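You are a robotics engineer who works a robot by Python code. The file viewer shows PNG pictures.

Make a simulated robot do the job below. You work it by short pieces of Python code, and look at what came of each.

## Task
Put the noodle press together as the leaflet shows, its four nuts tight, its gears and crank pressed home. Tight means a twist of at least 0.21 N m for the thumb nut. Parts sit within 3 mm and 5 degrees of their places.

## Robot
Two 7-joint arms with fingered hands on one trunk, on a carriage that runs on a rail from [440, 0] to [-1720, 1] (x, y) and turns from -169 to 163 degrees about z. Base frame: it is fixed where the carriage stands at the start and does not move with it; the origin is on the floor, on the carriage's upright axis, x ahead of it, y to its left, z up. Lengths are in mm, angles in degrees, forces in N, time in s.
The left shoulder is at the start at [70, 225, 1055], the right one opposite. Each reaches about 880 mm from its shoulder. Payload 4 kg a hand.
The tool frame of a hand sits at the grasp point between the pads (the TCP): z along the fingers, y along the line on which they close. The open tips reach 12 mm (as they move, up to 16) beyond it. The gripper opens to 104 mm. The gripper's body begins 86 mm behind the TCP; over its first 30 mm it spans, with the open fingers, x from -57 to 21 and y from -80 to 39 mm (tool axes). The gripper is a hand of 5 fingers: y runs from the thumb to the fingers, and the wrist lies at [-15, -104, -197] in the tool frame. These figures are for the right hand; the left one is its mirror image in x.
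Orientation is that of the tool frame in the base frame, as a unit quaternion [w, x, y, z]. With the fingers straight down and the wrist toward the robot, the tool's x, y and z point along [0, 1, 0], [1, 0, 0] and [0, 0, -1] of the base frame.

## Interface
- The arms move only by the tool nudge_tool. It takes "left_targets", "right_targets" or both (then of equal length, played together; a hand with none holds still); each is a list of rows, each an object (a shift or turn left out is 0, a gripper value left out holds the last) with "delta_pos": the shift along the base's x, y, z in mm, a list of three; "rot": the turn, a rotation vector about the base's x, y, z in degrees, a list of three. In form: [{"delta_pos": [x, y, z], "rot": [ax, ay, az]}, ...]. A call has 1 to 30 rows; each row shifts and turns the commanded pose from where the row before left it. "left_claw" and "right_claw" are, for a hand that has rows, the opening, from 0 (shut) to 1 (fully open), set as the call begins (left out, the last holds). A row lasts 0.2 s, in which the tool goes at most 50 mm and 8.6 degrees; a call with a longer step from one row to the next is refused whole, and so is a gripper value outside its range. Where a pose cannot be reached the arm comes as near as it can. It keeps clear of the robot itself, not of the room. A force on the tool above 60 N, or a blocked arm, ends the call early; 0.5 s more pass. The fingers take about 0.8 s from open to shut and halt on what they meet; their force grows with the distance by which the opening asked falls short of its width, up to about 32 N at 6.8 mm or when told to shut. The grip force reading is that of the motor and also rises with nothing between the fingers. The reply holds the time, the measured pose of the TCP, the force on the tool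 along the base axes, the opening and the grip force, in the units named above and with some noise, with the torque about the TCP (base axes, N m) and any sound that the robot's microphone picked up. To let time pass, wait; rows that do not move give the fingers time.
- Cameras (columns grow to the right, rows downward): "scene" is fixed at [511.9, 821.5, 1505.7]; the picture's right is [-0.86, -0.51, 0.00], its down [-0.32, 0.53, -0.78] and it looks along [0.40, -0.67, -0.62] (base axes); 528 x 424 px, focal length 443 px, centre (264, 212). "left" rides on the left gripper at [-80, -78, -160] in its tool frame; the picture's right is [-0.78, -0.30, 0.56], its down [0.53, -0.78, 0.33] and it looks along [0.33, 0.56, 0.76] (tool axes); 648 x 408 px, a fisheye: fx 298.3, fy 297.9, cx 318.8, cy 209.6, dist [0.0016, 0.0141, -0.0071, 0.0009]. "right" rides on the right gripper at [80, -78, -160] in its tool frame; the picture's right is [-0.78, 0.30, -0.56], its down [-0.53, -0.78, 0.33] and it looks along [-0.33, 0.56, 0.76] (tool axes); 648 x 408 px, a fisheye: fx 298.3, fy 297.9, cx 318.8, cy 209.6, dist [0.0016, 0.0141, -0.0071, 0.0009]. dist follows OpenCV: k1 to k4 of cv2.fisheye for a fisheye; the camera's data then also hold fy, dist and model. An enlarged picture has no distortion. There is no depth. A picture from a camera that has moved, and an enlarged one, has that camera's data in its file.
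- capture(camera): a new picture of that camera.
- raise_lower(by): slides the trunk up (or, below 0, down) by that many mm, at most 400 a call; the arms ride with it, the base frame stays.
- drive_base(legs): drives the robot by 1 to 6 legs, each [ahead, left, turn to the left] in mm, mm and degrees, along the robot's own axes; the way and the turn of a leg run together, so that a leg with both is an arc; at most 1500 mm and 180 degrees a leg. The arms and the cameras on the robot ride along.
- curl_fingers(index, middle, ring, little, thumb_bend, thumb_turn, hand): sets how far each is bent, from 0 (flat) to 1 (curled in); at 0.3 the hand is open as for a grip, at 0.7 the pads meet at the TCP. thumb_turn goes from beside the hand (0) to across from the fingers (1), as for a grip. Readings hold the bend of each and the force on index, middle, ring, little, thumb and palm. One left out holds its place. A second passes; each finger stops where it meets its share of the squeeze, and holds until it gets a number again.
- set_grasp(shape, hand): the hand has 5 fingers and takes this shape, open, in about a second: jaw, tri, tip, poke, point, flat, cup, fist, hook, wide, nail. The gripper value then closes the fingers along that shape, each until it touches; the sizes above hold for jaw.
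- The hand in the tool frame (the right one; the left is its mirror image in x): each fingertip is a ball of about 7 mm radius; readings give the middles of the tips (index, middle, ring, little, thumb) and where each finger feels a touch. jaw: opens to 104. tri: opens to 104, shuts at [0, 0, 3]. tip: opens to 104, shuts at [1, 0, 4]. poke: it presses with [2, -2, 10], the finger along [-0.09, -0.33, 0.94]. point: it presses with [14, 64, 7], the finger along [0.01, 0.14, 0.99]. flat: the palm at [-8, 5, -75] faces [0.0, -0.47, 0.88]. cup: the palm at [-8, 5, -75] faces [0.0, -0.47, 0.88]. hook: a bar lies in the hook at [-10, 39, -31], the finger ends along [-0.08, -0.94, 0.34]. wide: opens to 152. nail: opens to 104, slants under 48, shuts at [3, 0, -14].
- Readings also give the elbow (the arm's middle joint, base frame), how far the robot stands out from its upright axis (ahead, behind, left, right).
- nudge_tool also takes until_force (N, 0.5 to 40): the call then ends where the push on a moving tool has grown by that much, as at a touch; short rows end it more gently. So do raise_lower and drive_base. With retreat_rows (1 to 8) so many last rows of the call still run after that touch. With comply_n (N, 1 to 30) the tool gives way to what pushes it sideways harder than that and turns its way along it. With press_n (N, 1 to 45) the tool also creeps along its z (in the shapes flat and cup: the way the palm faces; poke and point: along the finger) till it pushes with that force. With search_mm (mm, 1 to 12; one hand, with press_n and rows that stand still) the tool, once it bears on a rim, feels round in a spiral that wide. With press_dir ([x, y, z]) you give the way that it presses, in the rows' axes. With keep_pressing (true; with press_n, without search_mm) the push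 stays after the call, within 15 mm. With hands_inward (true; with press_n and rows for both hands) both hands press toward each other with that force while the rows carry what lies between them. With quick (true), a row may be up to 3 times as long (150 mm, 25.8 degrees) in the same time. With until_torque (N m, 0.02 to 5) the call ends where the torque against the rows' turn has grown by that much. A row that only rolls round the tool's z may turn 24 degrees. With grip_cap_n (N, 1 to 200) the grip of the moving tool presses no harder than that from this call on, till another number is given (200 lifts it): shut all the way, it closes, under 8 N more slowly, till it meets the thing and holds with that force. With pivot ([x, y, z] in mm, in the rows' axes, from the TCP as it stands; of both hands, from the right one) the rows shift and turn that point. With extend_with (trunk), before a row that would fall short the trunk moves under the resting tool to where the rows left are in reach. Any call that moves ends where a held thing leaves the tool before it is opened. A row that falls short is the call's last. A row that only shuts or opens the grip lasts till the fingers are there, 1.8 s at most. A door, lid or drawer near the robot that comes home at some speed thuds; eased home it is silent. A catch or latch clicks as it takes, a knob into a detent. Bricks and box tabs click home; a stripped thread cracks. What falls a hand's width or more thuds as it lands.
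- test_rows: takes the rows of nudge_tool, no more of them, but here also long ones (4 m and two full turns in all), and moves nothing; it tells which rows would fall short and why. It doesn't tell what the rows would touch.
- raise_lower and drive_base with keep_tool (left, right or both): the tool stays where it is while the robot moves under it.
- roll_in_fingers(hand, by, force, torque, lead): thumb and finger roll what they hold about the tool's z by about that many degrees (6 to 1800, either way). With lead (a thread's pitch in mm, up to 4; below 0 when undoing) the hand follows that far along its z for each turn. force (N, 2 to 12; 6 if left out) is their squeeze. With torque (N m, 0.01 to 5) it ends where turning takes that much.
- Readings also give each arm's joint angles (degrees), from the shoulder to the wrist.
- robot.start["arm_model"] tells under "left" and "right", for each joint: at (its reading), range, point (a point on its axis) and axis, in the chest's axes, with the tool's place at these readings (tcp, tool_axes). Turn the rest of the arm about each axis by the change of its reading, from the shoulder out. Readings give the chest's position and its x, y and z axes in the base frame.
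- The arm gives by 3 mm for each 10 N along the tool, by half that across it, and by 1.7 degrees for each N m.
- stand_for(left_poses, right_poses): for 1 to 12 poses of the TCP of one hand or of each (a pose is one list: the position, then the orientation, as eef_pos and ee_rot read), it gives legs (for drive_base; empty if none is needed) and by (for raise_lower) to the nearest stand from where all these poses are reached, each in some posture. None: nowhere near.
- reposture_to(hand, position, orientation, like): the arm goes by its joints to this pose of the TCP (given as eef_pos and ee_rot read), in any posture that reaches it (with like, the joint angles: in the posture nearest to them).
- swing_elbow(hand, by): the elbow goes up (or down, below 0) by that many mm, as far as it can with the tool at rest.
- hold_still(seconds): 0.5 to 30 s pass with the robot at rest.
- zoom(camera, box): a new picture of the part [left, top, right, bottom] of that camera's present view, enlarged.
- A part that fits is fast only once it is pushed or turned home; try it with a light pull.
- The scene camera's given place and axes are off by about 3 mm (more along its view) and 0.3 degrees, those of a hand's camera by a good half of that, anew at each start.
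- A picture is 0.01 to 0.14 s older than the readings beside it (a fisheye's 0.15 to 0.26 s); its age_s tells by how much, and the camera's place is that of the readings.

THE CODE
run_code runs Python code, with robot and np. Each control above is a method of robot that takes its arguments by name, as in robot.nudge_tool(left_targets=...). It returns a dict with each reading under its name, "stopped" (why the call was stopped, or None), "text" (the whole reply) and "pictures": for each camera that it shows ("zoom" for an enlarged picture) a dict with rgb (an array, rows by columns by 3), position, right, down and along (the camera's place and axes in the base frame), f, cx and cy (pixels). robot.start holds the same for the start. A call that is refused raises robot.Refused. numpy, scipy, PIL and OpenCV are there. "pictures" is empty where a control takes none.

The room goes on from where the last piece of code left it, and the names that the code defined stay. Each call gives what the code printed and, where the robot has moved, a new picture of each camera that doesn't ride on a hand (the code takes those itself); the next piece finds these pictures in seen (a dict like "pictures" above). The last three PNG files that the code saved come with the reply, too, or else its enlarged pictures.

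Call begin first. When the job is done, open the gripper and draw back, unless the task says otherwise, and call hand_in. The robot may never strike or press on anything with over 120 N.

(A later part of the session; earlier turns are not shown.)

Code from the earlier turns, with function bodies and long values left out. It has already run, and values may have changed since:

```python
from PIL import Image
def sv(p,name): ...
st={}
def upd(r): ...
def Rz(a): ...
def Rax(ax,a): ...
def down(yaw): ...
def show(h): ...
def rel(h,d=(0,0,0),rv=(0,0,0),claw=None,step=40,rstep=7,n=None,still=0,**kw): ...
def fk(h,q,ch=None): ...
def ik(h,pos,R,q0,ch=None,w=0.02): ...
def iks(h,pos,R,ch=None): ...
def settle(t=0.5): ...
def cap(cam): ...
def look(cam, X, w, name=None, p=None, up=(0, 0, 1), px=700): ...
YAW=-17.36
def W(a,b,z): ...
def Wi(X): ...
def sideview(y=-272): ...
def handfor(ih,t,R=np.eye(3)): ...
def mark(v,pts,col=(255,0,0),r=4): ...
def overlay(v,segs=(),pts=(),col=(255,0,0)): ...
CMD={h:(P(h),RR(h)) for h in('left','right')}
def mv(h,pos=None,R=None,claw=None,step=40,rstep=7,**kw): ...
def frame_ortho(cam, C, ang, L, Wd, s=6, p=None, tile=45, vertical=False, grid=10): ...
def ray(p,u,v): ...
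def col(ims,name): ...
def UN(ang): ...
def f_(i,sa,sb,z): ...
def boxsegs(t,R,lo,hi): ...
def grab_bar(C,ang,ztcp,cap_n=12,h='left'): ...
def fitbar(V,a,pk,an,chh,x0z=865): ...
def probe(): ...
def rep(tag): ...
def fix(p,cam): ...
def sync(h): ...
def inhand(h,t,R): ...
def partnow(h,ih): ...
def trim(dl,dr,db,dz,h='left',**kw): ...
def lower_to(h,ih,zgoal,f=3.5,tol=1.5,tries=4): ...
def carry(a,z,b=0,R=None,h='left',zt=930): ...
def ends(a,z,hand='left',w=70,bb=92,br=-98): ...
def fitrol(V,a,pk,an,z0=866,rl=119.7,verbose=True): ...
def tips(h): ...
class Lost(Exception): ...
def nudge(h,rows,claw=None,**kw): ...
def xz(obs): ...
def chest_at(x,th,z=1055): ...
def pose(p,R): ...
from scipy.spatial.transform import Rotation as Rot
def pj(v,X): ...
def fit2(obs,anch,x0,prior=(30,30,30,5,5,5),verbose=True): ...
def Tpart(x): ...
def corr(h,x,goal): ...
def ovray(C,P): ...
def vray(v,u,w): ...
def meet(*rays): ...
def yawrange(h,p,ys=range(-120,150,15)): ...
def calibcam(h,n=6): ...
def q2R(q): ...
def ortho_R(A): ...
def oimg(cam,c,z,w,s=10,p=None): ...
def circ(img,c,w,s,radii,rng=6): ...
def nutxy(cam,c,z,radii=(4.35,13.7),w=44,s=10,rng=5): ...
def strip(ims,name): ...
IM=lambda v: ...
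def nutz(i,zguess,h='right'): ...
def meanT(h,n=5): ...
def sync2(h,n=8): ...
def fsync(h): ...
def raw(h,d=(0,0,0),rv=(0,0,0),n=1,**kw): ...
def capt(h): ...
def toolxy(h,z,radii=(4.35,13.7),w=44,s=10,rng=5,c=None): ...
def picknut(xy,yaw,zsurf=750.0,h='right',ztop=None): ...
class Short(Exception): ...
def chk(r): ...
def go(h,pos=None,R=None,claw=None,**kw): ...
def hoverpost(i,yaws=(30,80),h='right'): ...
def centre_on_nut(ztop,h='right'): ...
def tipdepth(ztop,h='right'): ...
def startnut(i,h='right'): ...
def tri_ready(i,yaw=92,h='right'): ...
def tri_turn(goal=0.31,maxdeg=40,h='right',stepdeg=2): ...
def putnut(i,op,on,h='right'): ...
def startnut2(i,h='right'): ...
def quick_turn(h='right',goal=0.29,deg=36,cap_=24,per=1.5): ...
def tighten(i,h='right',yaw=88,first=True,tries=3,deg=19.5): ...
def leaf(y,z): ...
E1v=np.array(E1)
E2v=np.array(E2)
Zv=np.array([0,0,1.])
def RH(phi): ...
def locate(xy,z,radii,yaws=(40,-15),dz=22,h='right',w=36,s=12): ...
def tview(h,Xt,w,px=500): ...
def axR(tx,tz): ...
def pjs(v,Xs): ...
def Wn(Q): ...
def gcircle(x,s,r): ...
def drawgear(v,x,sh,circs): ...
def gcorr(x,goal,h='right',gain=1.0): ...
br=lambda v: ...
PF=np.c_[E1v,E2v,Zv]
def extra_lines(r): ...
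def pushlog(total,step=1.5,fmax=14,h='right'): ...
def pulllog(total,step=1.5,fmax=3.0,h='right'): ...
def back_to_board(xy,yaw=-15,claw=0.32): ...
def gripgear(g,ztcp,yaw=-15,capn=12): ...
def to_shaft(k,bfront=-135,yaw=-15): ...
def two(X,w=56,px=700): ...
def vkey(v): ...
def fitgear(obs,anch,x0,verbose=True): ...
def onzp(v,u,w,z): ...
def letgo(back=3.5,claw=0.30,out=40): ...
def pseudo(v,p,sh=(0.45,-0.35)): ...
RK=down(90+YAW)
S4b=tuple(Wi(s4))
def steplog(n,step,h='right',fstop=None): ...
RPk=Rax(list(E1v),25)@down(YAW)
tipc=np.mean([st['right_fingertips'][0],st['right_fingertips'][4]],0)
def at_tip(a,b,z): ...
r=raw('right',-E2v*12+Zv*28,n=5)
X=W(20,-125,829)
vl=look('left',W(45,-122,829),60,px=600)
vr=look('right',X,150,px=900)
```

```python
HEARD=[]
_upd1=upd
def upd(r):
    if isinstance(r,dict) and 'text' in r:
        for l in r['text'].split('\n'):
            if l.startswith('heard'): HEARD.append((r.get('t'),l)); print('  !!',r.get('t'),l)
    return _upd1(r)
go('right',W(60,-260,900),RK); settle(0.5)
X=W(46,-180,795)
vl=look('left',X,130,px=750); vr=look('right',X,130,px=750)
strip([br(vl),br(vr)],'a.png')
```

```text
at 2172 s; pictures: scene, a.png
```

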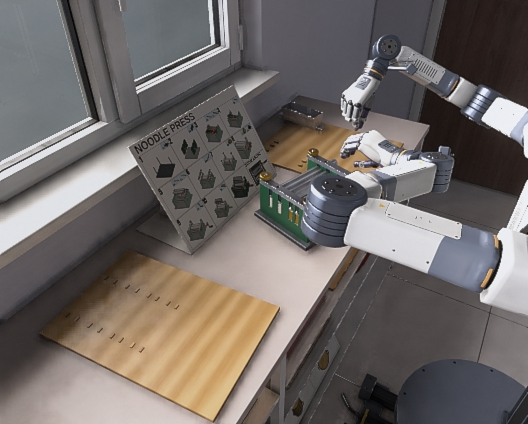

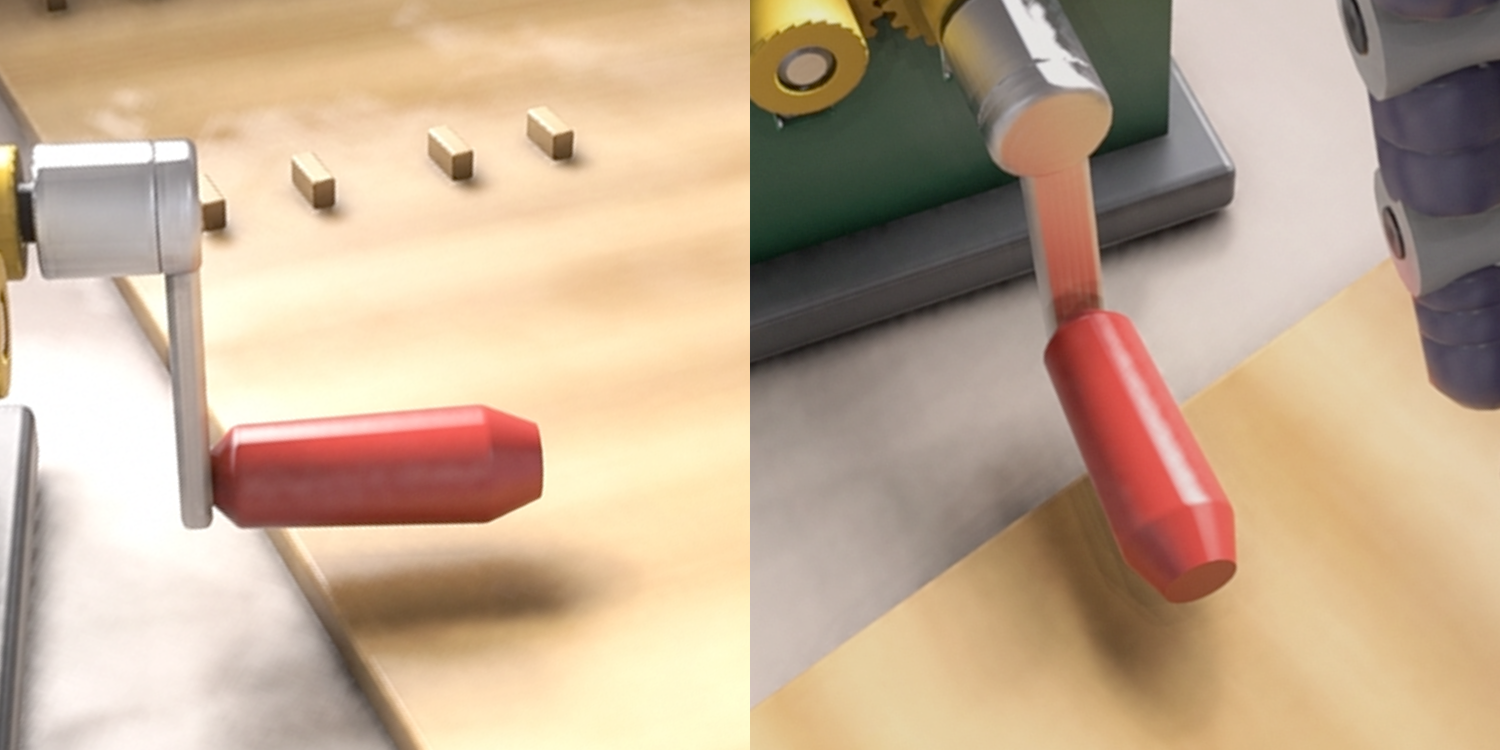

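```python
hb,e1=meet(vray(vl,197,205),vray(vr,305,133)); he,e2=meet(vray(vl,537,460),vray(vr,451,580))
hb=np.array(Wi(hb)); he=np.array(Wi(he)); print(hb,e1,he,e2,'angle from straight down',np.degrees(np.arctan2(he[0]-hb[0],hb[2]-he[2])))
```

```text
[  45.26 -151.55  829.5 ] [0.8, 0.8] [  48.17 -210.46  772.5 ] [0.8, 0.8] angle from straight down 2.923909125417718
at 2172 s; pictures: none, as the robot has not moved
```

```python
def at_tip2(a,b,z): return W(a,b,z)-RK@tipc
go('right',at_tip2(78,-192,830),RK,step=20)
mv('right',at_tip2(76,-192,773),RK,step=6,until_force=2); rel('right',still=1)
r=mv('right',at_tip2(63.6,-192,773),RK,step=0.8,until_force=2); rel('right',still=2); show('right')
vp=look('right',W(55,-192,775),60,px=500)
go('right',at_tip2(78,-192,773),RK,step=5)
go('right',at_tip2(80,-200,850),RK,step=20)
go('right',W(60,-260,900),RK); settle(0.5)
vl=look('left',X,130,px=750); vr=look('right',X,130,px=750)
strip([br(vl),br(vr),IM(vp)],'a.png')
```

```text
right t 2181.0 pos [ 906.1 -268.5  777.7] y [ 0.3   0.95 -0.01] z [-0.   -0.01 -1.  ] F [-0.3, -0.5, 0.2] T [-0.02, 0.0, -0.02] gap 4.5 grip 0.1 ff [0.0, 0.0, 0.1, 0.0, 0.0, 0.0] stop None
at 2185 s; pictures: scene, a.png
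```

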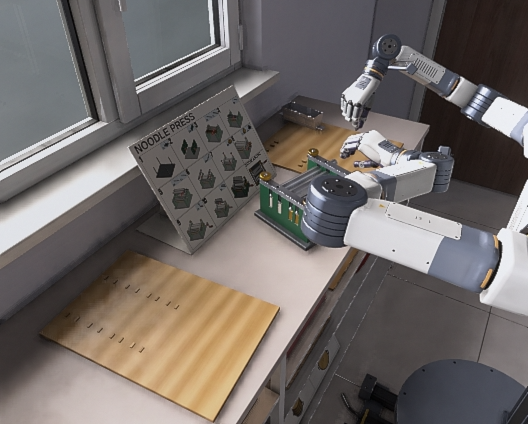

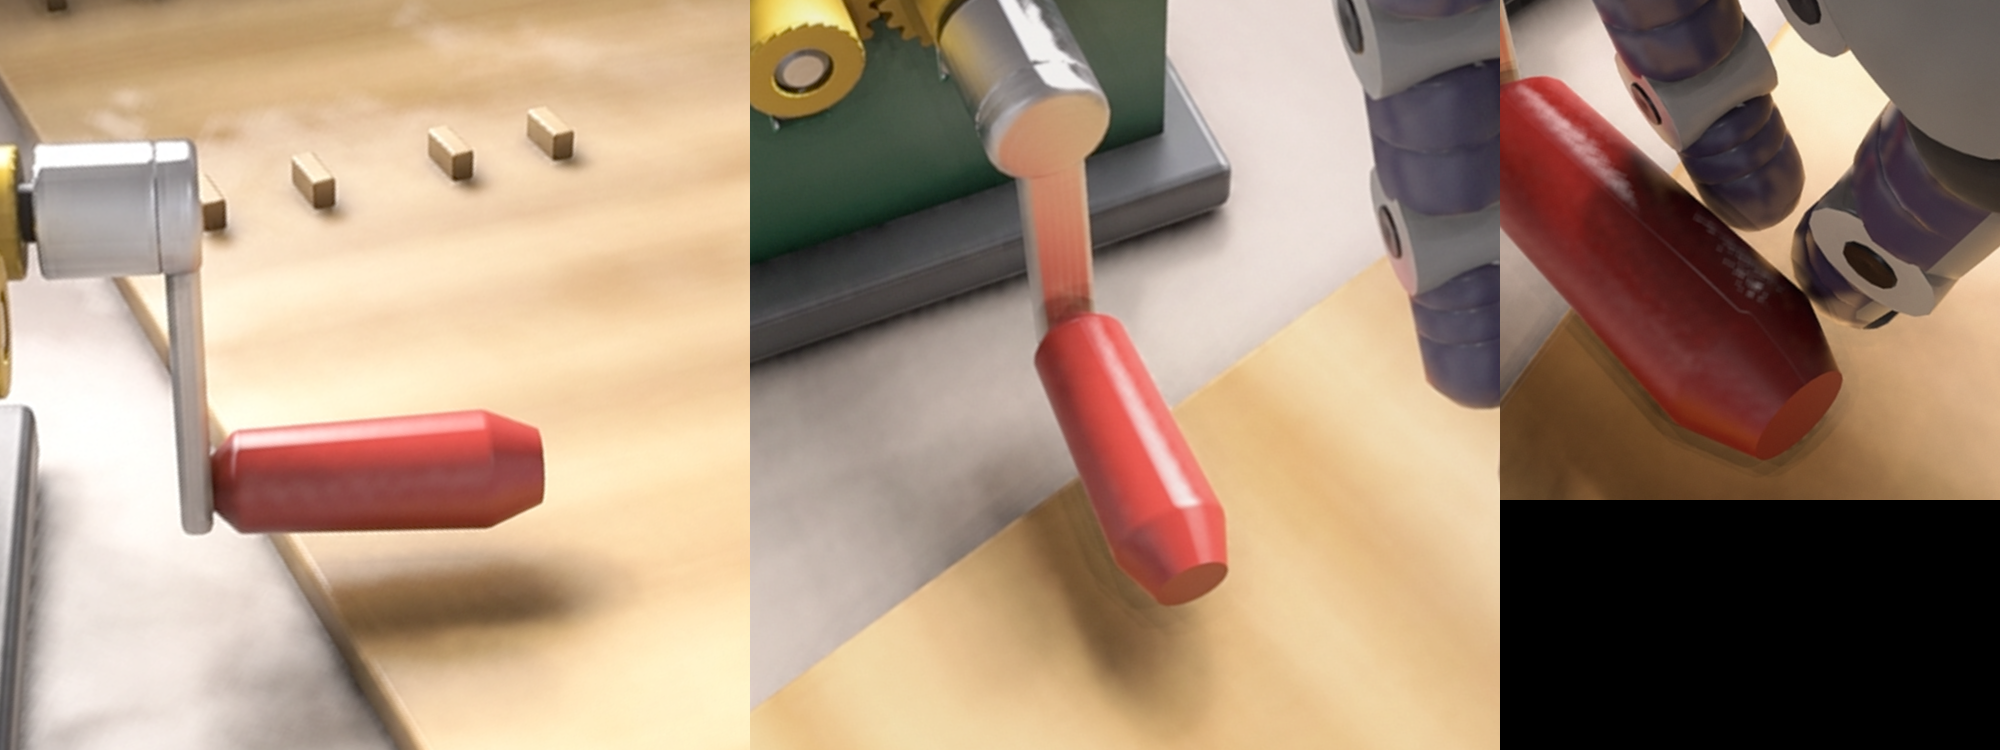

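```python
go('left',W(-75,-20,975),down(-40))
go('left',(880,230,960),down(-40)); settle(0.5)
v10=look('left',leaf(65,785),120,px=800); sv(v10,'c.png')
go('right',(880,-450,900),down(10))
r=robot.drive_base(legs=[[124,0,0]]); upd(r); print(r['stopped'],st['robot x, y, heading'])
settle(0.5); sync('left'); sync('right')
r=robot.set_grasp(shape='tri',hand='right'); upd(r)
go('right',(1080,-600,870),down(-10),claw=0.3); settle(0.5); show('right'); print(st['right_joint angles'])
pH1=capt('right'); sv(pH1,'a.png')
vH1=look('right',(1150,-535,785),230,p=pH1,px=1000); sv(vH1,'b.png')
```

```text
None [429.9, 0.6, 0.1]
right t 2197.7 pos [1079.9 -601.6  869.4] y [ 0.98 -0.18  0.  ] z [ 0. -0. -1.] F [0.2, -0.3, -0.3] T [-0.01, 0.01, 0.01] gap 30.3 grip 0.0 ff [0.0, 0.0, 0.0, 0.1, 0.1, 0.1] stop None
[71.0, 60.2, -44.5, 55.1, 66.4, -70.1, -2.4]
at 2198 s; pictures: scene, c.png, a.png, b.png
```

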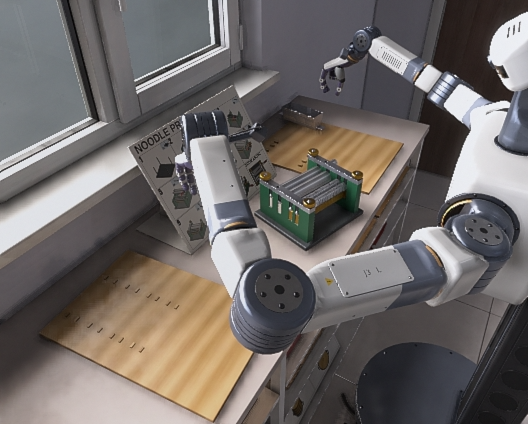

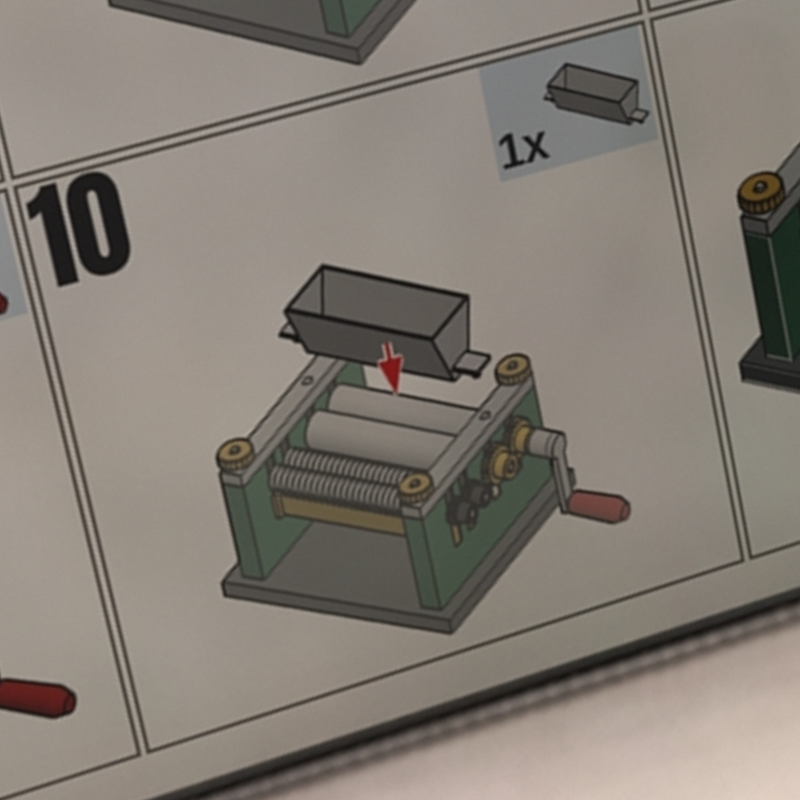

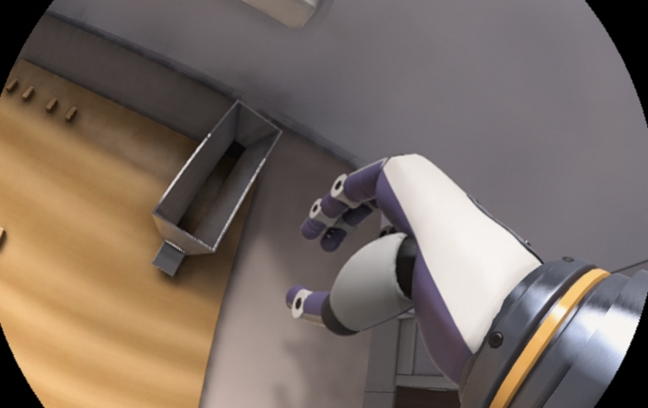

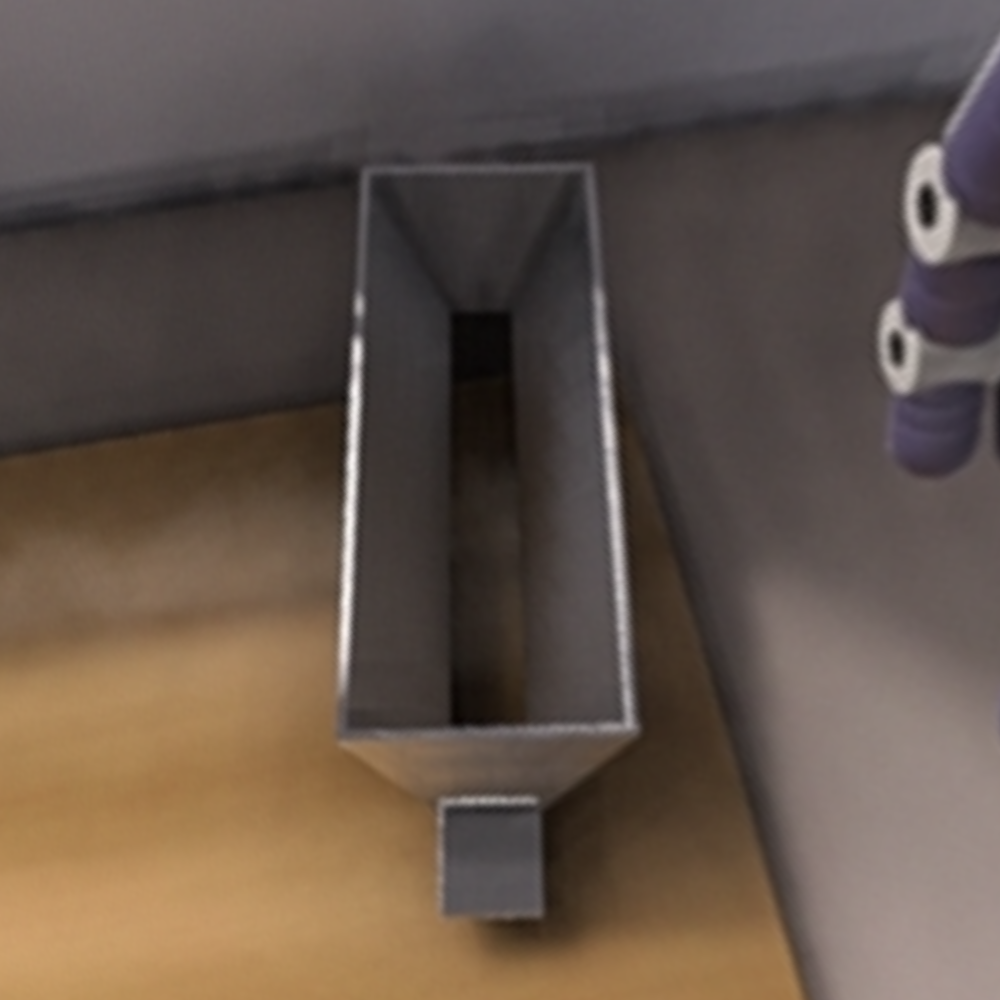

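```python
go('right',(1010,-470,850),down(-25)); settle(0.5); show('right')
pH2=capt('right')
vH2=look('right',(1150,-535,785),230,p=pH2,px=1000); sv(vH2,'b.png')
vHs=look('scene',(1160,-535,785),230,px=900); sv(vHs,'c.png')
```

```text
right t 2199.5 pos [1010.3 -469.   851.6] y [ 0.91 -0.42 -0.  ] z [ 0.    0.01 -1.  ] F [-0.1, 0.9, 0.4] T [0.01, 0.04, -0.01] gap 30.3 grip 0.0 ff [0.1, 0.1, 0.0, 0.1, 0.0, 0.0] stop None
at 2199 s; pictures: scene, b.png, c.png
```

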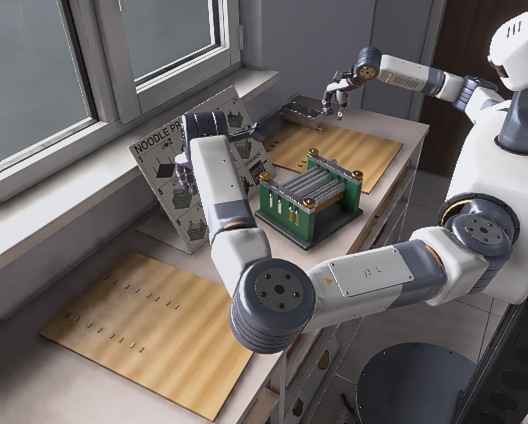

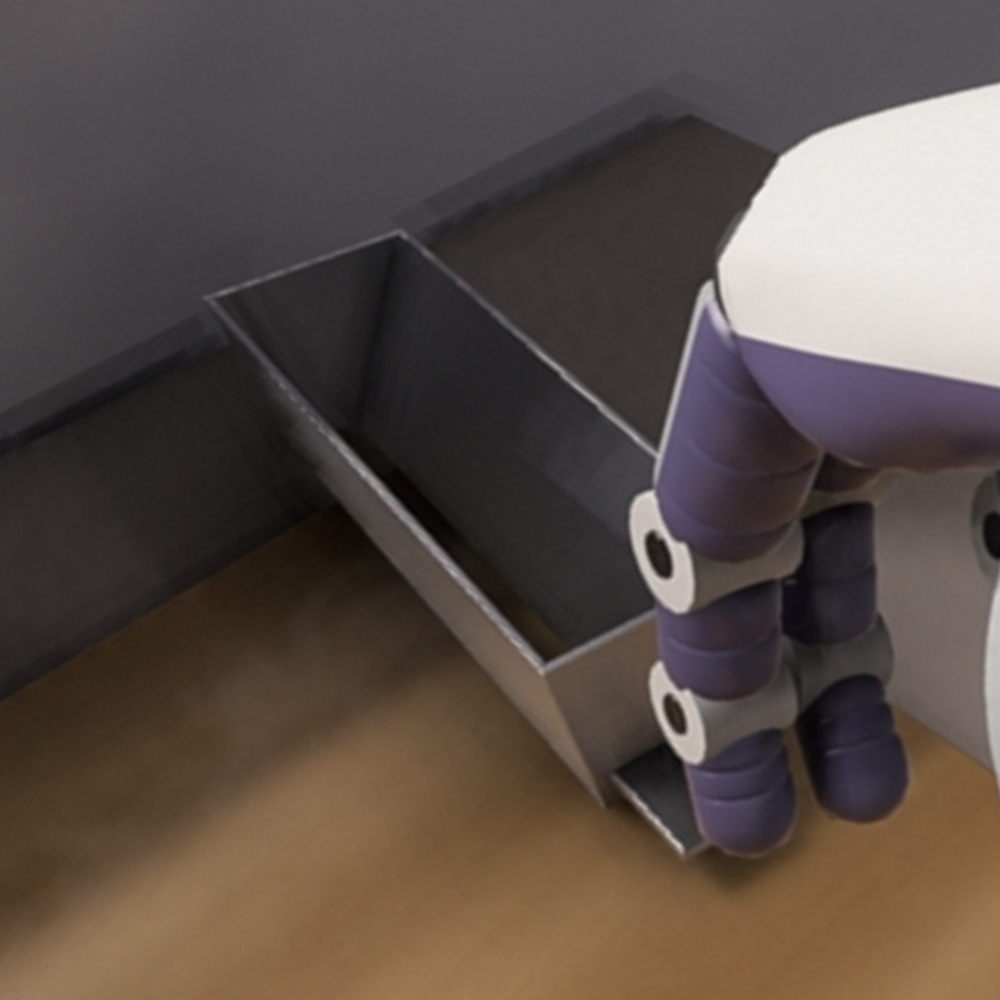

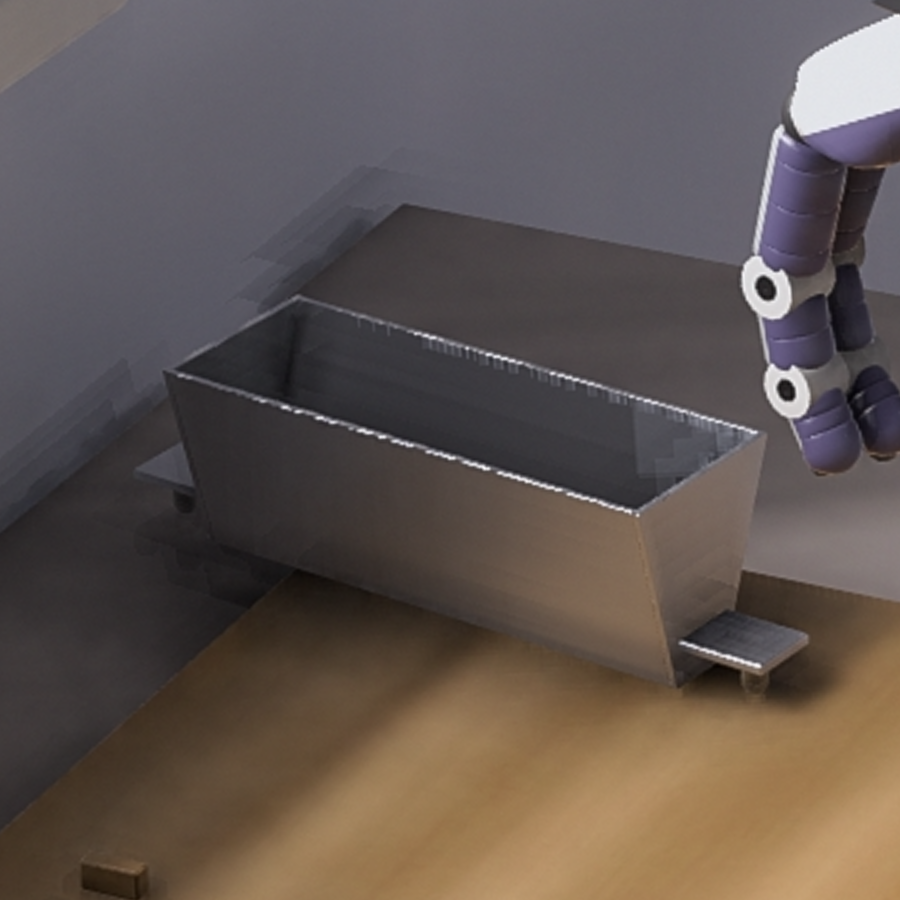

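```python
pts={'NL':((338,741),(546,673)),'FL':((361,165),(204,298)),'FR':((596,161),(403,229)),'tabNL':((442,919),(684,854)),'tabRootL':((439,799),(613,775))}
Q={}
for k_,(a_,b_) in pts.items():
    Q[k_],e=meet(vray(vH1,*a_),vray(vH2,*b_)); print(k_,Q[k_],e)
def onzw(v,u,w,z):
    o,d=vray(v,u,w); return o+(z-o[2])/d[2]*d
zr=np.mean([Q[k][2] for k in ('NL','FL','FR')])
for k_,uv in {'NL':(338,741),'FL':(361,165),'FR':(596,161),'NR':(639,733)}.items(): Q[k_+'z']=onzw(vH1,*uv,zr); print(k_,Q[k_+'z'])
print('len',np.linalg.norm(Q['FLz']-Q['NLz']),np.linalg.norm(Q['FRz']-Q['NRz']),'wid',np.linalg.norm(Q['NLz']-Q['NRz']),np.linalg.norm(Q['FLz']-Q['FRz']))
ax_=(Q['FLz']+Q['FRz']-Q['NLz']-Q['NRz']); ax_/=np.linalg.norm(ax_); print('heading',np.degrees(np.arctan2(ax_[1],ax_[0])))
print(onzw(vH1,545,916,Q['tabNL'][2]), onzw(vH2,604,806,750))
```

```text
NL [1093.3 -492.6  805.6] [0.1, 0.1]
FL [1237.7 -517.6  806.1] [0.6, 0.6]
FR [1229.7 -575.6  804.3] [0.4, 0.4]
tabNL [1065.9 -505.8  763.1] [0.5, 0.5]
tabRootL [1090.1 -509.8  762.6] [0.5, 0.5]
NL [1093.35 -492.57  805.33]
FL [1239.26 -517.48  805.33]
FR [1229.2  -575.25  805.33]
NR [1083.79 -548.94  805.33]
len 148.01572020687095 147.76985373367404 wid 57.17517458504462 58.645869261830796
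heading -9.971774603596067
[1061.73 -527.28  763.1 ] [1091.26 -509.89  750.  ]
at 2199 s; pictures: none, as the robot has not moved
```

```python
import inspect
show('right');show('left')
p=cap('scene'); 
im=Image.fromarray(p['rgb']).resize((1056,848),Image.LANCZOS); im.save('a.png')
v=look('right',(1160,-533,780),260,'b.png',px=900)
v2=look('scene',(1160,-533,780),300,'c.png',px=900)
print(st.keys())
```

```text
right t 2199.5 pos [1010.3 -469.   851.6] y [ 0.91 -0.42 -0.  ] z [ 0.    0.01 -1.  ] F [-0.1, 0.9, 0.4] T [0.01, 0.04, -0.01] gap 30.3 grip 0.0 ff [0.1, 0.1, 0.0, 0.1, 0.0, 0.0] stop None
left t 2199.5 pos [1005.3  228.1  960.2] y [ 0.76 -0.65  0.  ] z [ 0. -0. -1.] F [-0.6, 0.6, 0.4] T [0.0, -0.02, -0.01] gap 16.9 grip 0.0 ff [0.1, 0.0, 0.0, 0.1, 0.0, 0.0] stop None
dict_keys(['stopped', 'text', 't', 'left_eef_pos', 'left_ee_rot', 'left_wrist_force', 'left_mean force', 'left_torque', 'left_finger_gap', 'left_grasp_force', 'left_shape', 'left_bend', 'left_finger forces', 'left_fingertips', 'left_joint angles', 'left_elbow', 'right_eef_pos', 'right_ee_rot', 'right_wrist_force', 'right_mean force', 'right_torque', 'right_finger_gap', 'right_grasp_force', 'right_shape', 'right_bend', 'right_finger forces', 'right_fingertips', 'right_joint angles', 'right_elbow', 'trunk travel left (down, up)', 'robot x, y, heading', 'stands out', 'chest position', 'chest axes', 'right hand out of reach, approached as far as the arm can', "right joints allow a turn about the tool's z of", "left joints allow a turn about the tool's z of", 'right_touch', 'stopped in row 11 (right hand)', 'stopped in row 4 (right hand)', 'stopped in row 10 (right hand)', 'left_touch', 'stopped in row 11 (left hand)', 'stopped in row 3 (left hand)', 'stopped in row 9 (left hand)', 'stopped in row 5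 (left hand)', 'stopped in row 6 (left hand)', 'stopped in row 4 (left hand)', 'stopped in row 13 (left hand)', 'cut short', 'stopped in row 7 (right hand)', 'stopped in row 9 (right hand)', 'fingers rolled', 'strokes', 'stopped in row 14 (right hand)', 'stopped in row 5 (right hand)', 'heard', 'stopped in row 8 (right hand)'])
at 2199 s; pictures: a.png, b.png, c.png
```

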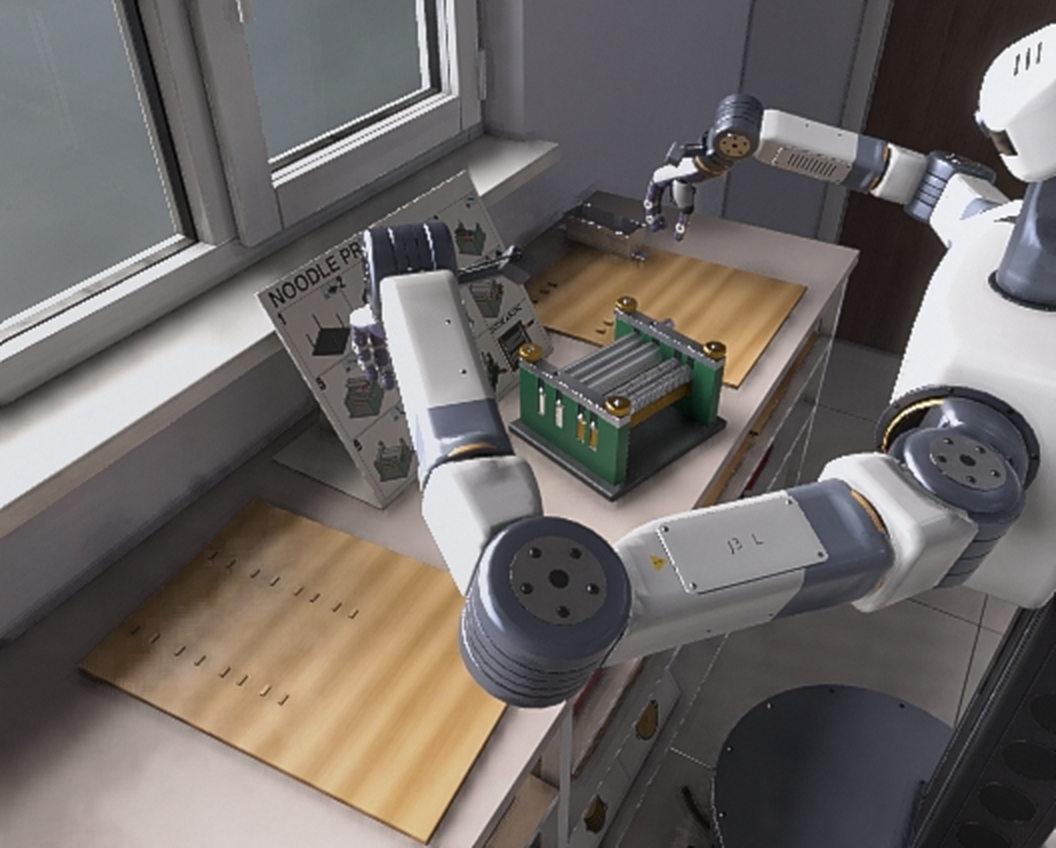

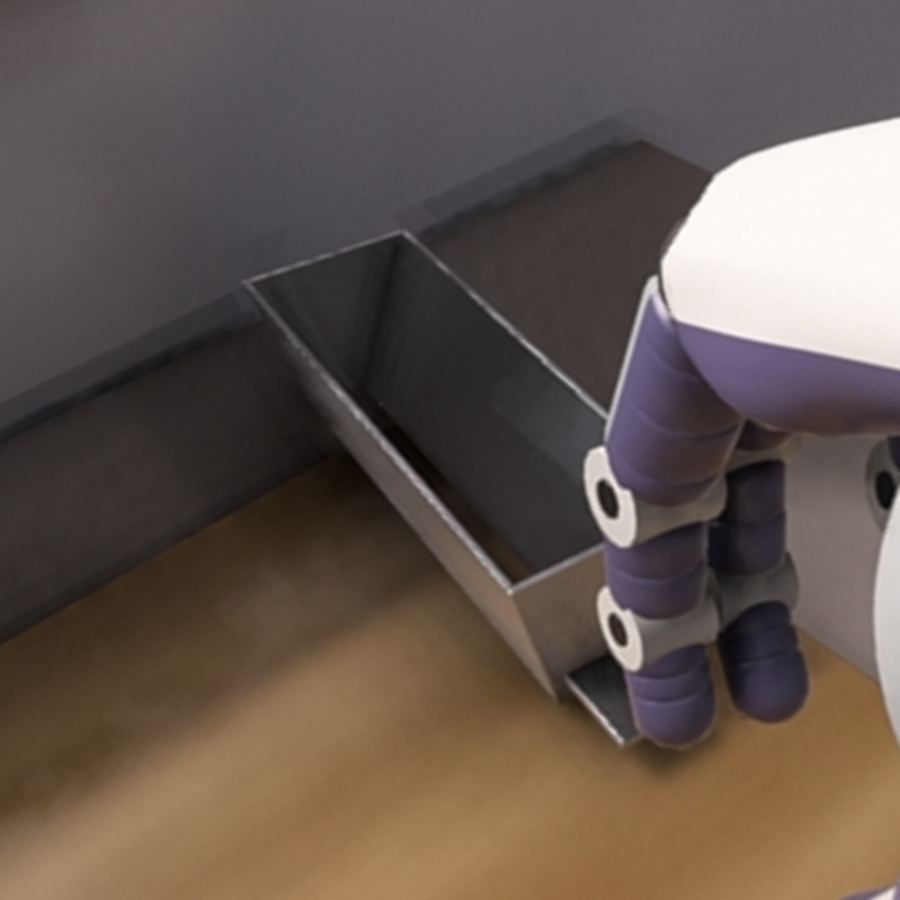

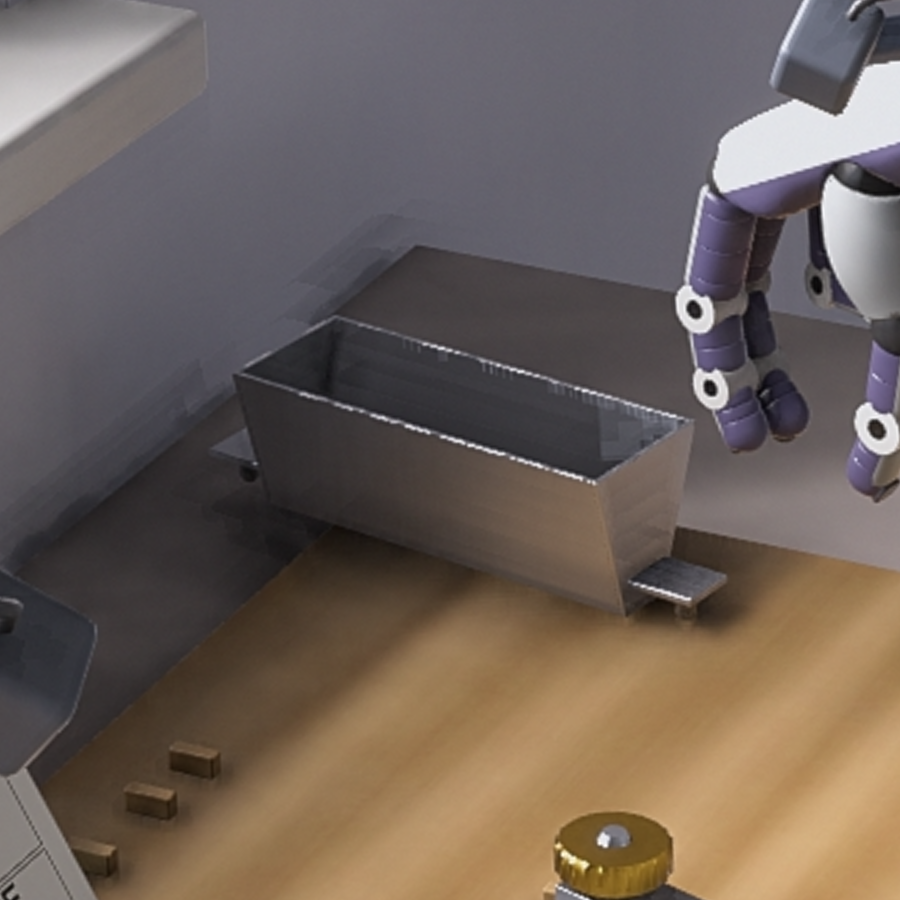

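```python
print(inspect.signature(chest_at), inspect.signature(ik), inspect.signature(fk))
print(st['chest position'], st['robot x, y, heading'], st['trunk travel left (down, up)'], st['stands out'])
HC=np.array([1161.3,-533.6,805.3]); hd=-10.0
def q_of(R):
    q=Rot.from_matrix(R).as_quat(); return [float(q[3]),float(q[0]),float(q[1]),float(q[2])]
for yaw in (80,-100):
  for tilt in (0,15,25,35,45):
    ax=Rz(80)@np.array([1,0,0])
    R=Rax(ax,-tilt)@down(yaw)
    pos=HC+[0,0,-14]
    r=robot.stand_for(right_poses=[[*map(float,pos),*q_of(R)]])
    print(yaw,tilt,R[:,2].round(2),r['text'][:300])
```

```text
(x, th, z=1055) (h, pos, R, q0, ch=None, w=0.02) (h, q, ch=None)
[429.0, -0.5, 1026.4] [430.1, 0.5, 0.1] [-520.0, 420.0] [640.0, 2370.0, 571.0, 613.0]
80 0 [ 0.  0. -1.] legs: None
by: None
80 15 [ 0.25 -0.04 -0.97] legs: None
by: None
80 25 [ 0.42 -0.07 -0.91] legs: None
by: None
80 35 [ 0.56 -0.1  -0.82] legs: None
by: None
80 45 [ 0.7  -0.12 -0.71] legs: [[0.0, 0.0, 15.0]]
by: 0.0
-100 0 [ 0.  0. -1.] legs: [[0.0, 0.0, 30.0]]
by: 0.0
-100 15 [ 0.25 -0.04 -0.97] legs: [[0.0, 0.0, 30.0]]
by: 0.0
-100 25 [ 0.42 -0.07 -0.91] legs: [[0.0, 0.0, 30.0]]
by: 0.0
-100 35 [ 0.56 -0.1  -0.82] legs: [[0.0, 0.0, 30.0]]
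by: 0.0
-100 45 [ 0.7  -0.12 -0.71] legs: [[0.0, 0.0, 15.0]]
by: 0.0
at 2199 s; pictures: scene
```

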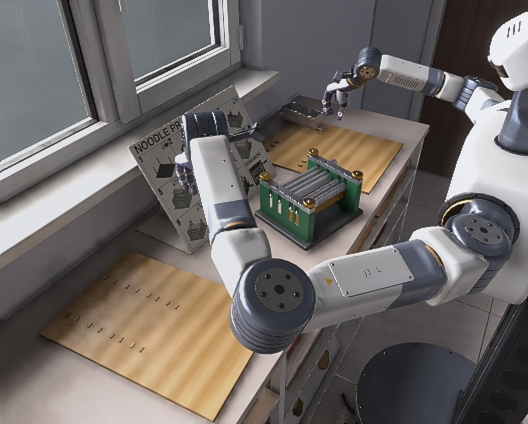

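```python
print(st['right_joint angles'], st['left_joint angles'])
print([ (j['range']) for j in robot.start['arm_model']['right']['joints']] if 'joints' in robot.start['arm_model']['right'] else robot.start['arm_model']['right'].keys())
axh=Rz(80)@np.array([1,0,0])
for th in (15,20,25,30):
  for zc in (1030,980):
    ch=chest_at(430,th,zc)
    for tilt in (0,12,20):
        R=Rax(axh,-tilt)@down(-100)
        for dz in (-14,50):
            o=iks('right',HC+[0,0,dz],R,ch)
            print(th,zc,tilt,dz,[(q.round(0).tolist(),round(m),fk('right',q,ch)[2][3].round(0).tolist()) for q,m in o][:2])
```

```text
0, -87.0], 24, [850.0, -369.0, 1002.0])]
15 1030 0 50 [([76.0, 39.0, -11.0, 27.0, -17.0, -99.0, 76.0], 16, [865.0, -336.0, 986.0]), ([96.0, 49.0, -102.0, 27.0, -119.0, 92.0, -87.0], 23, [849.0, -371.0, 1050.0])]
15 1030 12 -14 [([53.0, 36.0, 9.0, 51.0, -22.0, -94.0, 81.0], 21, [831.0, -337.0, 884.0]), ([72.0, 60.0, -66.0, 51.0, -141.0, 90.0, -72.0], 23, [804.0, -427.0, 980.0])]
15 1030 12 50 [([60.0, 37.0, 8.0, 52.0, -24.0, -99.0, 76.0], 16, [845.0, -337.0, 913.0]), ([81.0, 61.0, -69.0, 52.0, -140.0, 96.0, -76.0], 19, [806.0, -429.0, 1008.0])]
15 1030 20 -14 [([47.0, 33.0, 16.0, 61.0, -24.0, -91.0, 82.0], 24, [815.0, -329.0, 851.0]), ([66.0, 65.0, -62.0, 61.0, -143.0, 87.0, -63.0], 21, [780.0, -449.0, 973.0])]
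15 1030 20 50 [([55.0, 30.0, 22.0, 63.0, -35.0, -94.0, 73.0], 21, [842.0, -306.0, 879.0]), ([68.0, 64.0, -52.0, 62.0, -149.0, 95.0, -70.0], 15, [785.0, -446.0, 979.0])]
15 980 0 -14 [([75.0, 40.0, -15.0, 28.0, -13.0, -98.0, 78.0], 17, [862.0, -340.0, 930.0]), ([94.0, 49.0, -102.0, 28.0, -118.0, 91.0, -86.0], 24, [849.0, -372.0, 994.0])]
15 980 0 50 [([85.0, 41.0, -25.0, 23.0, -8.0, -101.0, 76.0], 14, [866.0, -340.0, 976.0]), ([100.0, 47.0, -100.0, 23.0, -122.0, 95.0, -92.0], 20, [853.0, -361.0, 1021.0])]
15 980 12 -14 [([59.0, 36.0, 10.0, 52.0, -26.0, -98.0, 76.0], 17, [844.0, -332.0, 855.0]), ([77.0, 60.0, -64.0, 52.0, -143.0, 95.0, -76.0], 20, [806.0, -428.0, 946.0])]
15 980 12 50 [([67.0, 37.0, 7.0, 51.0, -27.0, -102.0, 73.0], 13, [856.0, -334.0, 893.0]), ([89.0, 60.0, -74.0, 51.0, -139.0, 99.0, -79.0], 16, [810.0, -426.0, 984.0])]
15 980 20 -14 [([54.0, 29.0, 24.0, 62.0, -36.0, -92.0, 73.0], 23, [840.0, -301.0, 822.0]), ([69.0, 65.0, -57.0, 62.0, -146.0, 93.0, -68.0], 18, [782.0, -449.0, 932.0])]
15 980 20 50 [([59.0, 38.0, 10.0, 62.0, -24.0, -101.0, 76.0], 14, [841.0, -341.0, 860.0]), ([77.0, 64.0, -57.0, 62.0, -147.0, 98.0, -73.0], 17, [790.0, -445.0, 954.0])]
20 1030 0 -14 [([62.0, 48.0, -10.0, 36.0, -7.0, -98.0, 80.0], 17, [858.0, -348.0, 937.0]), ([78.0, 59.0, -72.0, 36.0, -136.0, 93.0, -85.0], 22, [847.0, -387.0, 996.0])]
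20 1030 0 50 [([74.0, 55.0, -40.0, 37.0, 16.0, -103.0, 84.0], 12, [855.0, -374.0, 990.0]), ([87.0, 59.0, -76.0, 37.0, -137.0, 98.0, -88.0], 17, [848.0, -388.0, 1025.0])]
20 1030 12 -14 [([46.0, 45.0, 10.0, 56.0, -14.0, -97.0, 82.0], 18, [830.0, -350.0, 877.0]), ([63.0, 67.0, -55.0, 56.0, -142.0, 92.0, -72.0], 22, [804.0, -431.0, 973.0])]
20 1030 12 50 [([53.0, 48.0, 3.0, 57.0, -11.0, -103.0, 80.0], 12, [840.0, -361.0, 910.0]), ([72.0, 68.0, -57.0, 57.0, -143.0, 98.0, -77.0], 17, [808.0, -432.0, 996.0])]
20 1030 20 -14 [([40.0, 38.0, 23.0, 65.0, -23.0, -92.0, 80.0], 23, [820.0, -327.0, 842.0]), ([55.0, 72.0, -50.0, 65.0, -143.0, 87.0, -63.0], 21, [780.0, -451.0, 971.0])]
20 1030 20 50 [([45.0, 45.0, 14.0, 66.0, -16.0, -100.0, 81.0], 15, [828.0, -353.0, 877.0]), ([61.0, 72.0, -47.0, 66.0, -145.0, 94.0, -69.0], 19, [784.0, -450.0, 985.0])]
20 980 0 -14 [([72.0, 55.0, -37.0, 37.0, 14.0, -102.0, 84.0], 13, [854.0, -373.0, 930.0]), ([86.0, 60.0, -78.0, 37.0, -135.0, 97.0, -87.0], 18, [847.0, -389.0, 971.0])]
20 980 0 50 [([83.0, 54.0, -44.0, 34.0, 14.0, -105.0, 81.0], 10, [861.0, -368.0, 968.0]), ([92.0, 58.0, -73.0, 34.0, -143.0, 102.0, -93.0], 13, [853.0, -380.0, 994.0])]
20 980 12 -14 [([51.0, 49.0, 2.0, 57.0, -8.0, -102.0, 82.0], 13, [835.0, -366.0, 856.0]), ([73.0, 69.0, -62.0, 57.0, -141.0, 95.0, -74.0], 20, [806.0, -434.0, 948.0])]
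20 980 12 50 [([61.0, 53.0, -7.0, 56.0, -4.0, -106.0, 81.0], 9, [844.0, -376.0, 897.0]), ([86.0, 69.0, -70.0, 56.0, -140.0, 100.0, -79.0], 15, [811.0, -431.0, 978.0])]
20 980 20 -14 [([44.0, 42.0, 18.0, 66.0, -19.0, -98.0, 80.0], 17, [828.0, -342.0, 817.0]), ([57.0, 72.0, -44.0, 66.0, -146.0, 94.0, -68.0], 18, [783.0, -450.0, 927.0])]
20 980 20 50 [([53.0, 46.0, 12.0, 66.0, -18.0, -103.0, 77.0], 12, [843.0, -351.0, 854.0]), ([71.0, 72.0, -52.0, 66.0, -145.0, 98.0, -73.0], 17, [791.0, -448.0, 954.0])]
25 1030 0 -14 [([57.0, 62.0, -28.0, 42.0, 19.0, -99.0, 88.0], 16, [850.0, -378.0, 952.0]), ([70.0, 67.0, -61.0, 42.0, -139.0, 95.0, -85.0], 20, [846.0, -393.0, 988.0])]
25 1030 0 50 [([69.0, 65.0, -40.0, 42.0, 22.0, -104.0, 86.0], 11, [854.0, -384.0, 988.0]), ([81.0, 68.0, -66.0, 42.0, -141.0, 101.0, -89.0], 14, [848.0, -394.0, 1015.0])]
25 1030 12 -14 [([36.0, 52.0, 14.0, 60.0, -6.0, -99.0, 84.0], 16, [827.0, -362.0, 876.0]), ([53.0, 76.0, -48.0, 60.0, -139.0, 91.0, -71.0], 24, [804.0, -434.0, 982.0])]
25 1030 12 50 [([43.0, 63.0, -3.0, 61.0, 9.0, -104.0, 89.0], 11, [826.0, -397.0, 930.0]), ([57.0, 75.0, -41.0, 61.0, -145.0, 98.0, -78.0], 17, [809.0, -431.0, 989.0])]
25 1030 20 -14 [([32.0, 44.0, 28.0, 69.0, -17.0, -94.0, 82.0], 21, [819.0, -335.0, 838.0]), ([36.0, 79.0, -35.0, 69.0, -140.0, 86.0, -62.0], 24, [780.0, -451.0, 981.0])]
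25 1030 20 50 [([37.0, 51.0, 21.0, 70.0, -11.0, -101.0, 81.0], 14, [829.0, -358.0, 873.0]), ([45.0, 80.0, -34.0, 70.0, -142.0, 93.0, -68.0], 22, [783.0, -452.0, 994.0])]
25 980 0 -14 [([67.0, 65.0, -39.0, 43.0, 23.0, -103.0, 87.0], 12, [852.0, -385.0, 932.0]), ([81.0, 69.0, -70.0, 43.0, -138.0, 99.0, -87.0], 16, [847.0, -396.0, 964.0])]
25 980 0 50 [([81.0, 65.0, -48.0, 40.0, 23.0, -106.0, 83.0], 9, [859.0, -381.0, 967.0]), ([94.0, 68.0, -79.0, 40.0, -139.0, 103.0, -91.0], 12, [852.0, -390.0, 995.0])]
25 980 12 -14 [([41.0, 64.0, -5.0, 61.0, 12.0, -102.0, 91.0], 13, [821.0, -401.0, 878.0]), ([56.0, 76.0, -43.0, 61.0, -143.0, 97.0, -76.0], 18, [807.0, -432.0, 939.0])]
25 980 12 50 [([57.0, 70.0, -24.0, 59.0, 20.0, -106.0, 92.0], 9, [826.0, -413.0, 928.0]), ([62.0, 73.0, -34.0, 59.0, -153.0, 104.0, -85.0], 11, [821.0, -420.0, 942.0])]
25 980 20 -14 [([35.0, 50.0, 21.0, 70.0, -11.0, -100.0, 83.0], 15, [824.0, -358.0, 817.0]), ([54.0, 82.0, -48.0, 70.0, -137.0, 90.0, -64.0], 25, [781.0, -454.0, 955.0])]
25 980 20 50 [([43.0, 56.0, 14.0, 69.0, -8.0, -105.0, 81.0], 10, [838.0, -370.0, 856.0]), ([51.0, 79.0, -30.0, 69.0, -147.0, 99.0, -74.0], 16, [793.0, -445.0, 946.0])]
30 1030 0 -14 [([45.0, 70.0, -20.0, 46.0, 24.0, -99.0, 89.0], 16, [849.0, -383.0, 954.0]), ([77.0, 77.0, -80.0, 46.0, -126.0, 91.0, -81.0], 24, [846.0, -398.0, 1012.0])]
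30 1030 0 50 [([61.0, 74.0, -37.0, 46.0, 29.0, -103.0, 88.0], 12, [852.0, -389.0, 993.0]), ([74.0, 77.0, -59.0, 46.0, -140.0, 101.0, -89.0], 14, [848.0, -396.0, 1013.0])]
30 1030 12 -14 [([18.0, 67.0, 10.0, 62.0, 17.0, -97.0, 96.0], 18, [811.0, -403.0, 915.0]), ([31.0, 84.0, -32.0, 62.0, -133.0, 88.0, -68.0], 27, [805.0, -433.0, 999.0])]
30 1030 12 50 [([27.0, 70.0, 9.0, 63.0, 15.0, -103.0, 91.0], 12, [823.0, -403.0, 937.0]), ([56.0, 86.0, -50.0, 63.0, -133.0, 94.0, -73.0], 21, [805.0, -434.0, 1020.0])]
30 1030 20 -14 [([25.0, 46.0, 38.0, 71.0, -18.0, -94.0, 79.0], 21, [826.0, -323.0, 831.0]), ([-24.0, 86.0, 18.0, 71.0, -133.0, 82.0, -58.0], 31, [782.0, -449.0, 1007.0])]
30 1030 20 50 [([26.0, 55.0, 31.0, 72.0, -9.0, -101.0, 81.0], 14, [830.0, -358.0, 871.0]), ([-5.0, 107.0, -19.0, 72.0, -109.0, 72.0, -54.0], 40, [790.0, -430.0, 1120.0])]
30 980 0 -14 [([56.0, 73.0, -31.0, 46.0, 27.0, -103.0, 88.0], 12, [851.0, -388.0, 932.0]), ([87.0, 78.0, -83.0, 46.0, -130.0, 97.0, -85.0], 18, [846.0, -399.0, 977.0])]
30 980 0 50 [([71.0, 72.0, -37.0, 44.0, 21.0, -108.0, 81.0], 7, [862.0, -380.0, 958.0]), ([81.0, 75.0, -57.0, 44.0, -148.0, 106.0, -95.0], 9, [856.0, -388.0, 975.0])]
30 980 12 -14 [([24.0, 70.0, 8.0, 63.0, 18.0, -102.0, 93.0], 13, [819.0, -406.0, 886.0]), ([40.0, 85.0, -34.0, 63.0, -135.0, 93.0, -73.0], 22, [805.0, -434.0, 961.0])]
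30 980 12 50 [([40.0, 78.0, -11.0, 62.0, 27.0, -105.0, 94.0], 10, [823.0, -417.0, 937.0]), ([65.0, 85.0, -48.0, 62.0, -139.0, 100.0, -80.0], 15, [812.0, -429.0, 973.0])]
30 980 20 -14 [([27.0, 52.0, 33.0, 72.0, -12.0, -99.0, 80.0], 16, [831.0, -347.0, 810.0]), ([-23.0, 85.0, 28.0, 72.0, -137.0, 89.0, -65.0], 26, [781.0, -450.0, 956.0])]
30 980 20 50 [([15.0, 77.0, 15.0, 71.0, 25.0, -102.0, 100.0], 13, [801.0, -430.0, 918.0]), ([-2.0, 110.0, -18.0, 71.0, -106.0, 75.0, -58.0], 37, [783.0, -427.0, 1090.0])]
at 2199 s; pictures: none, as the robot has not moved
```

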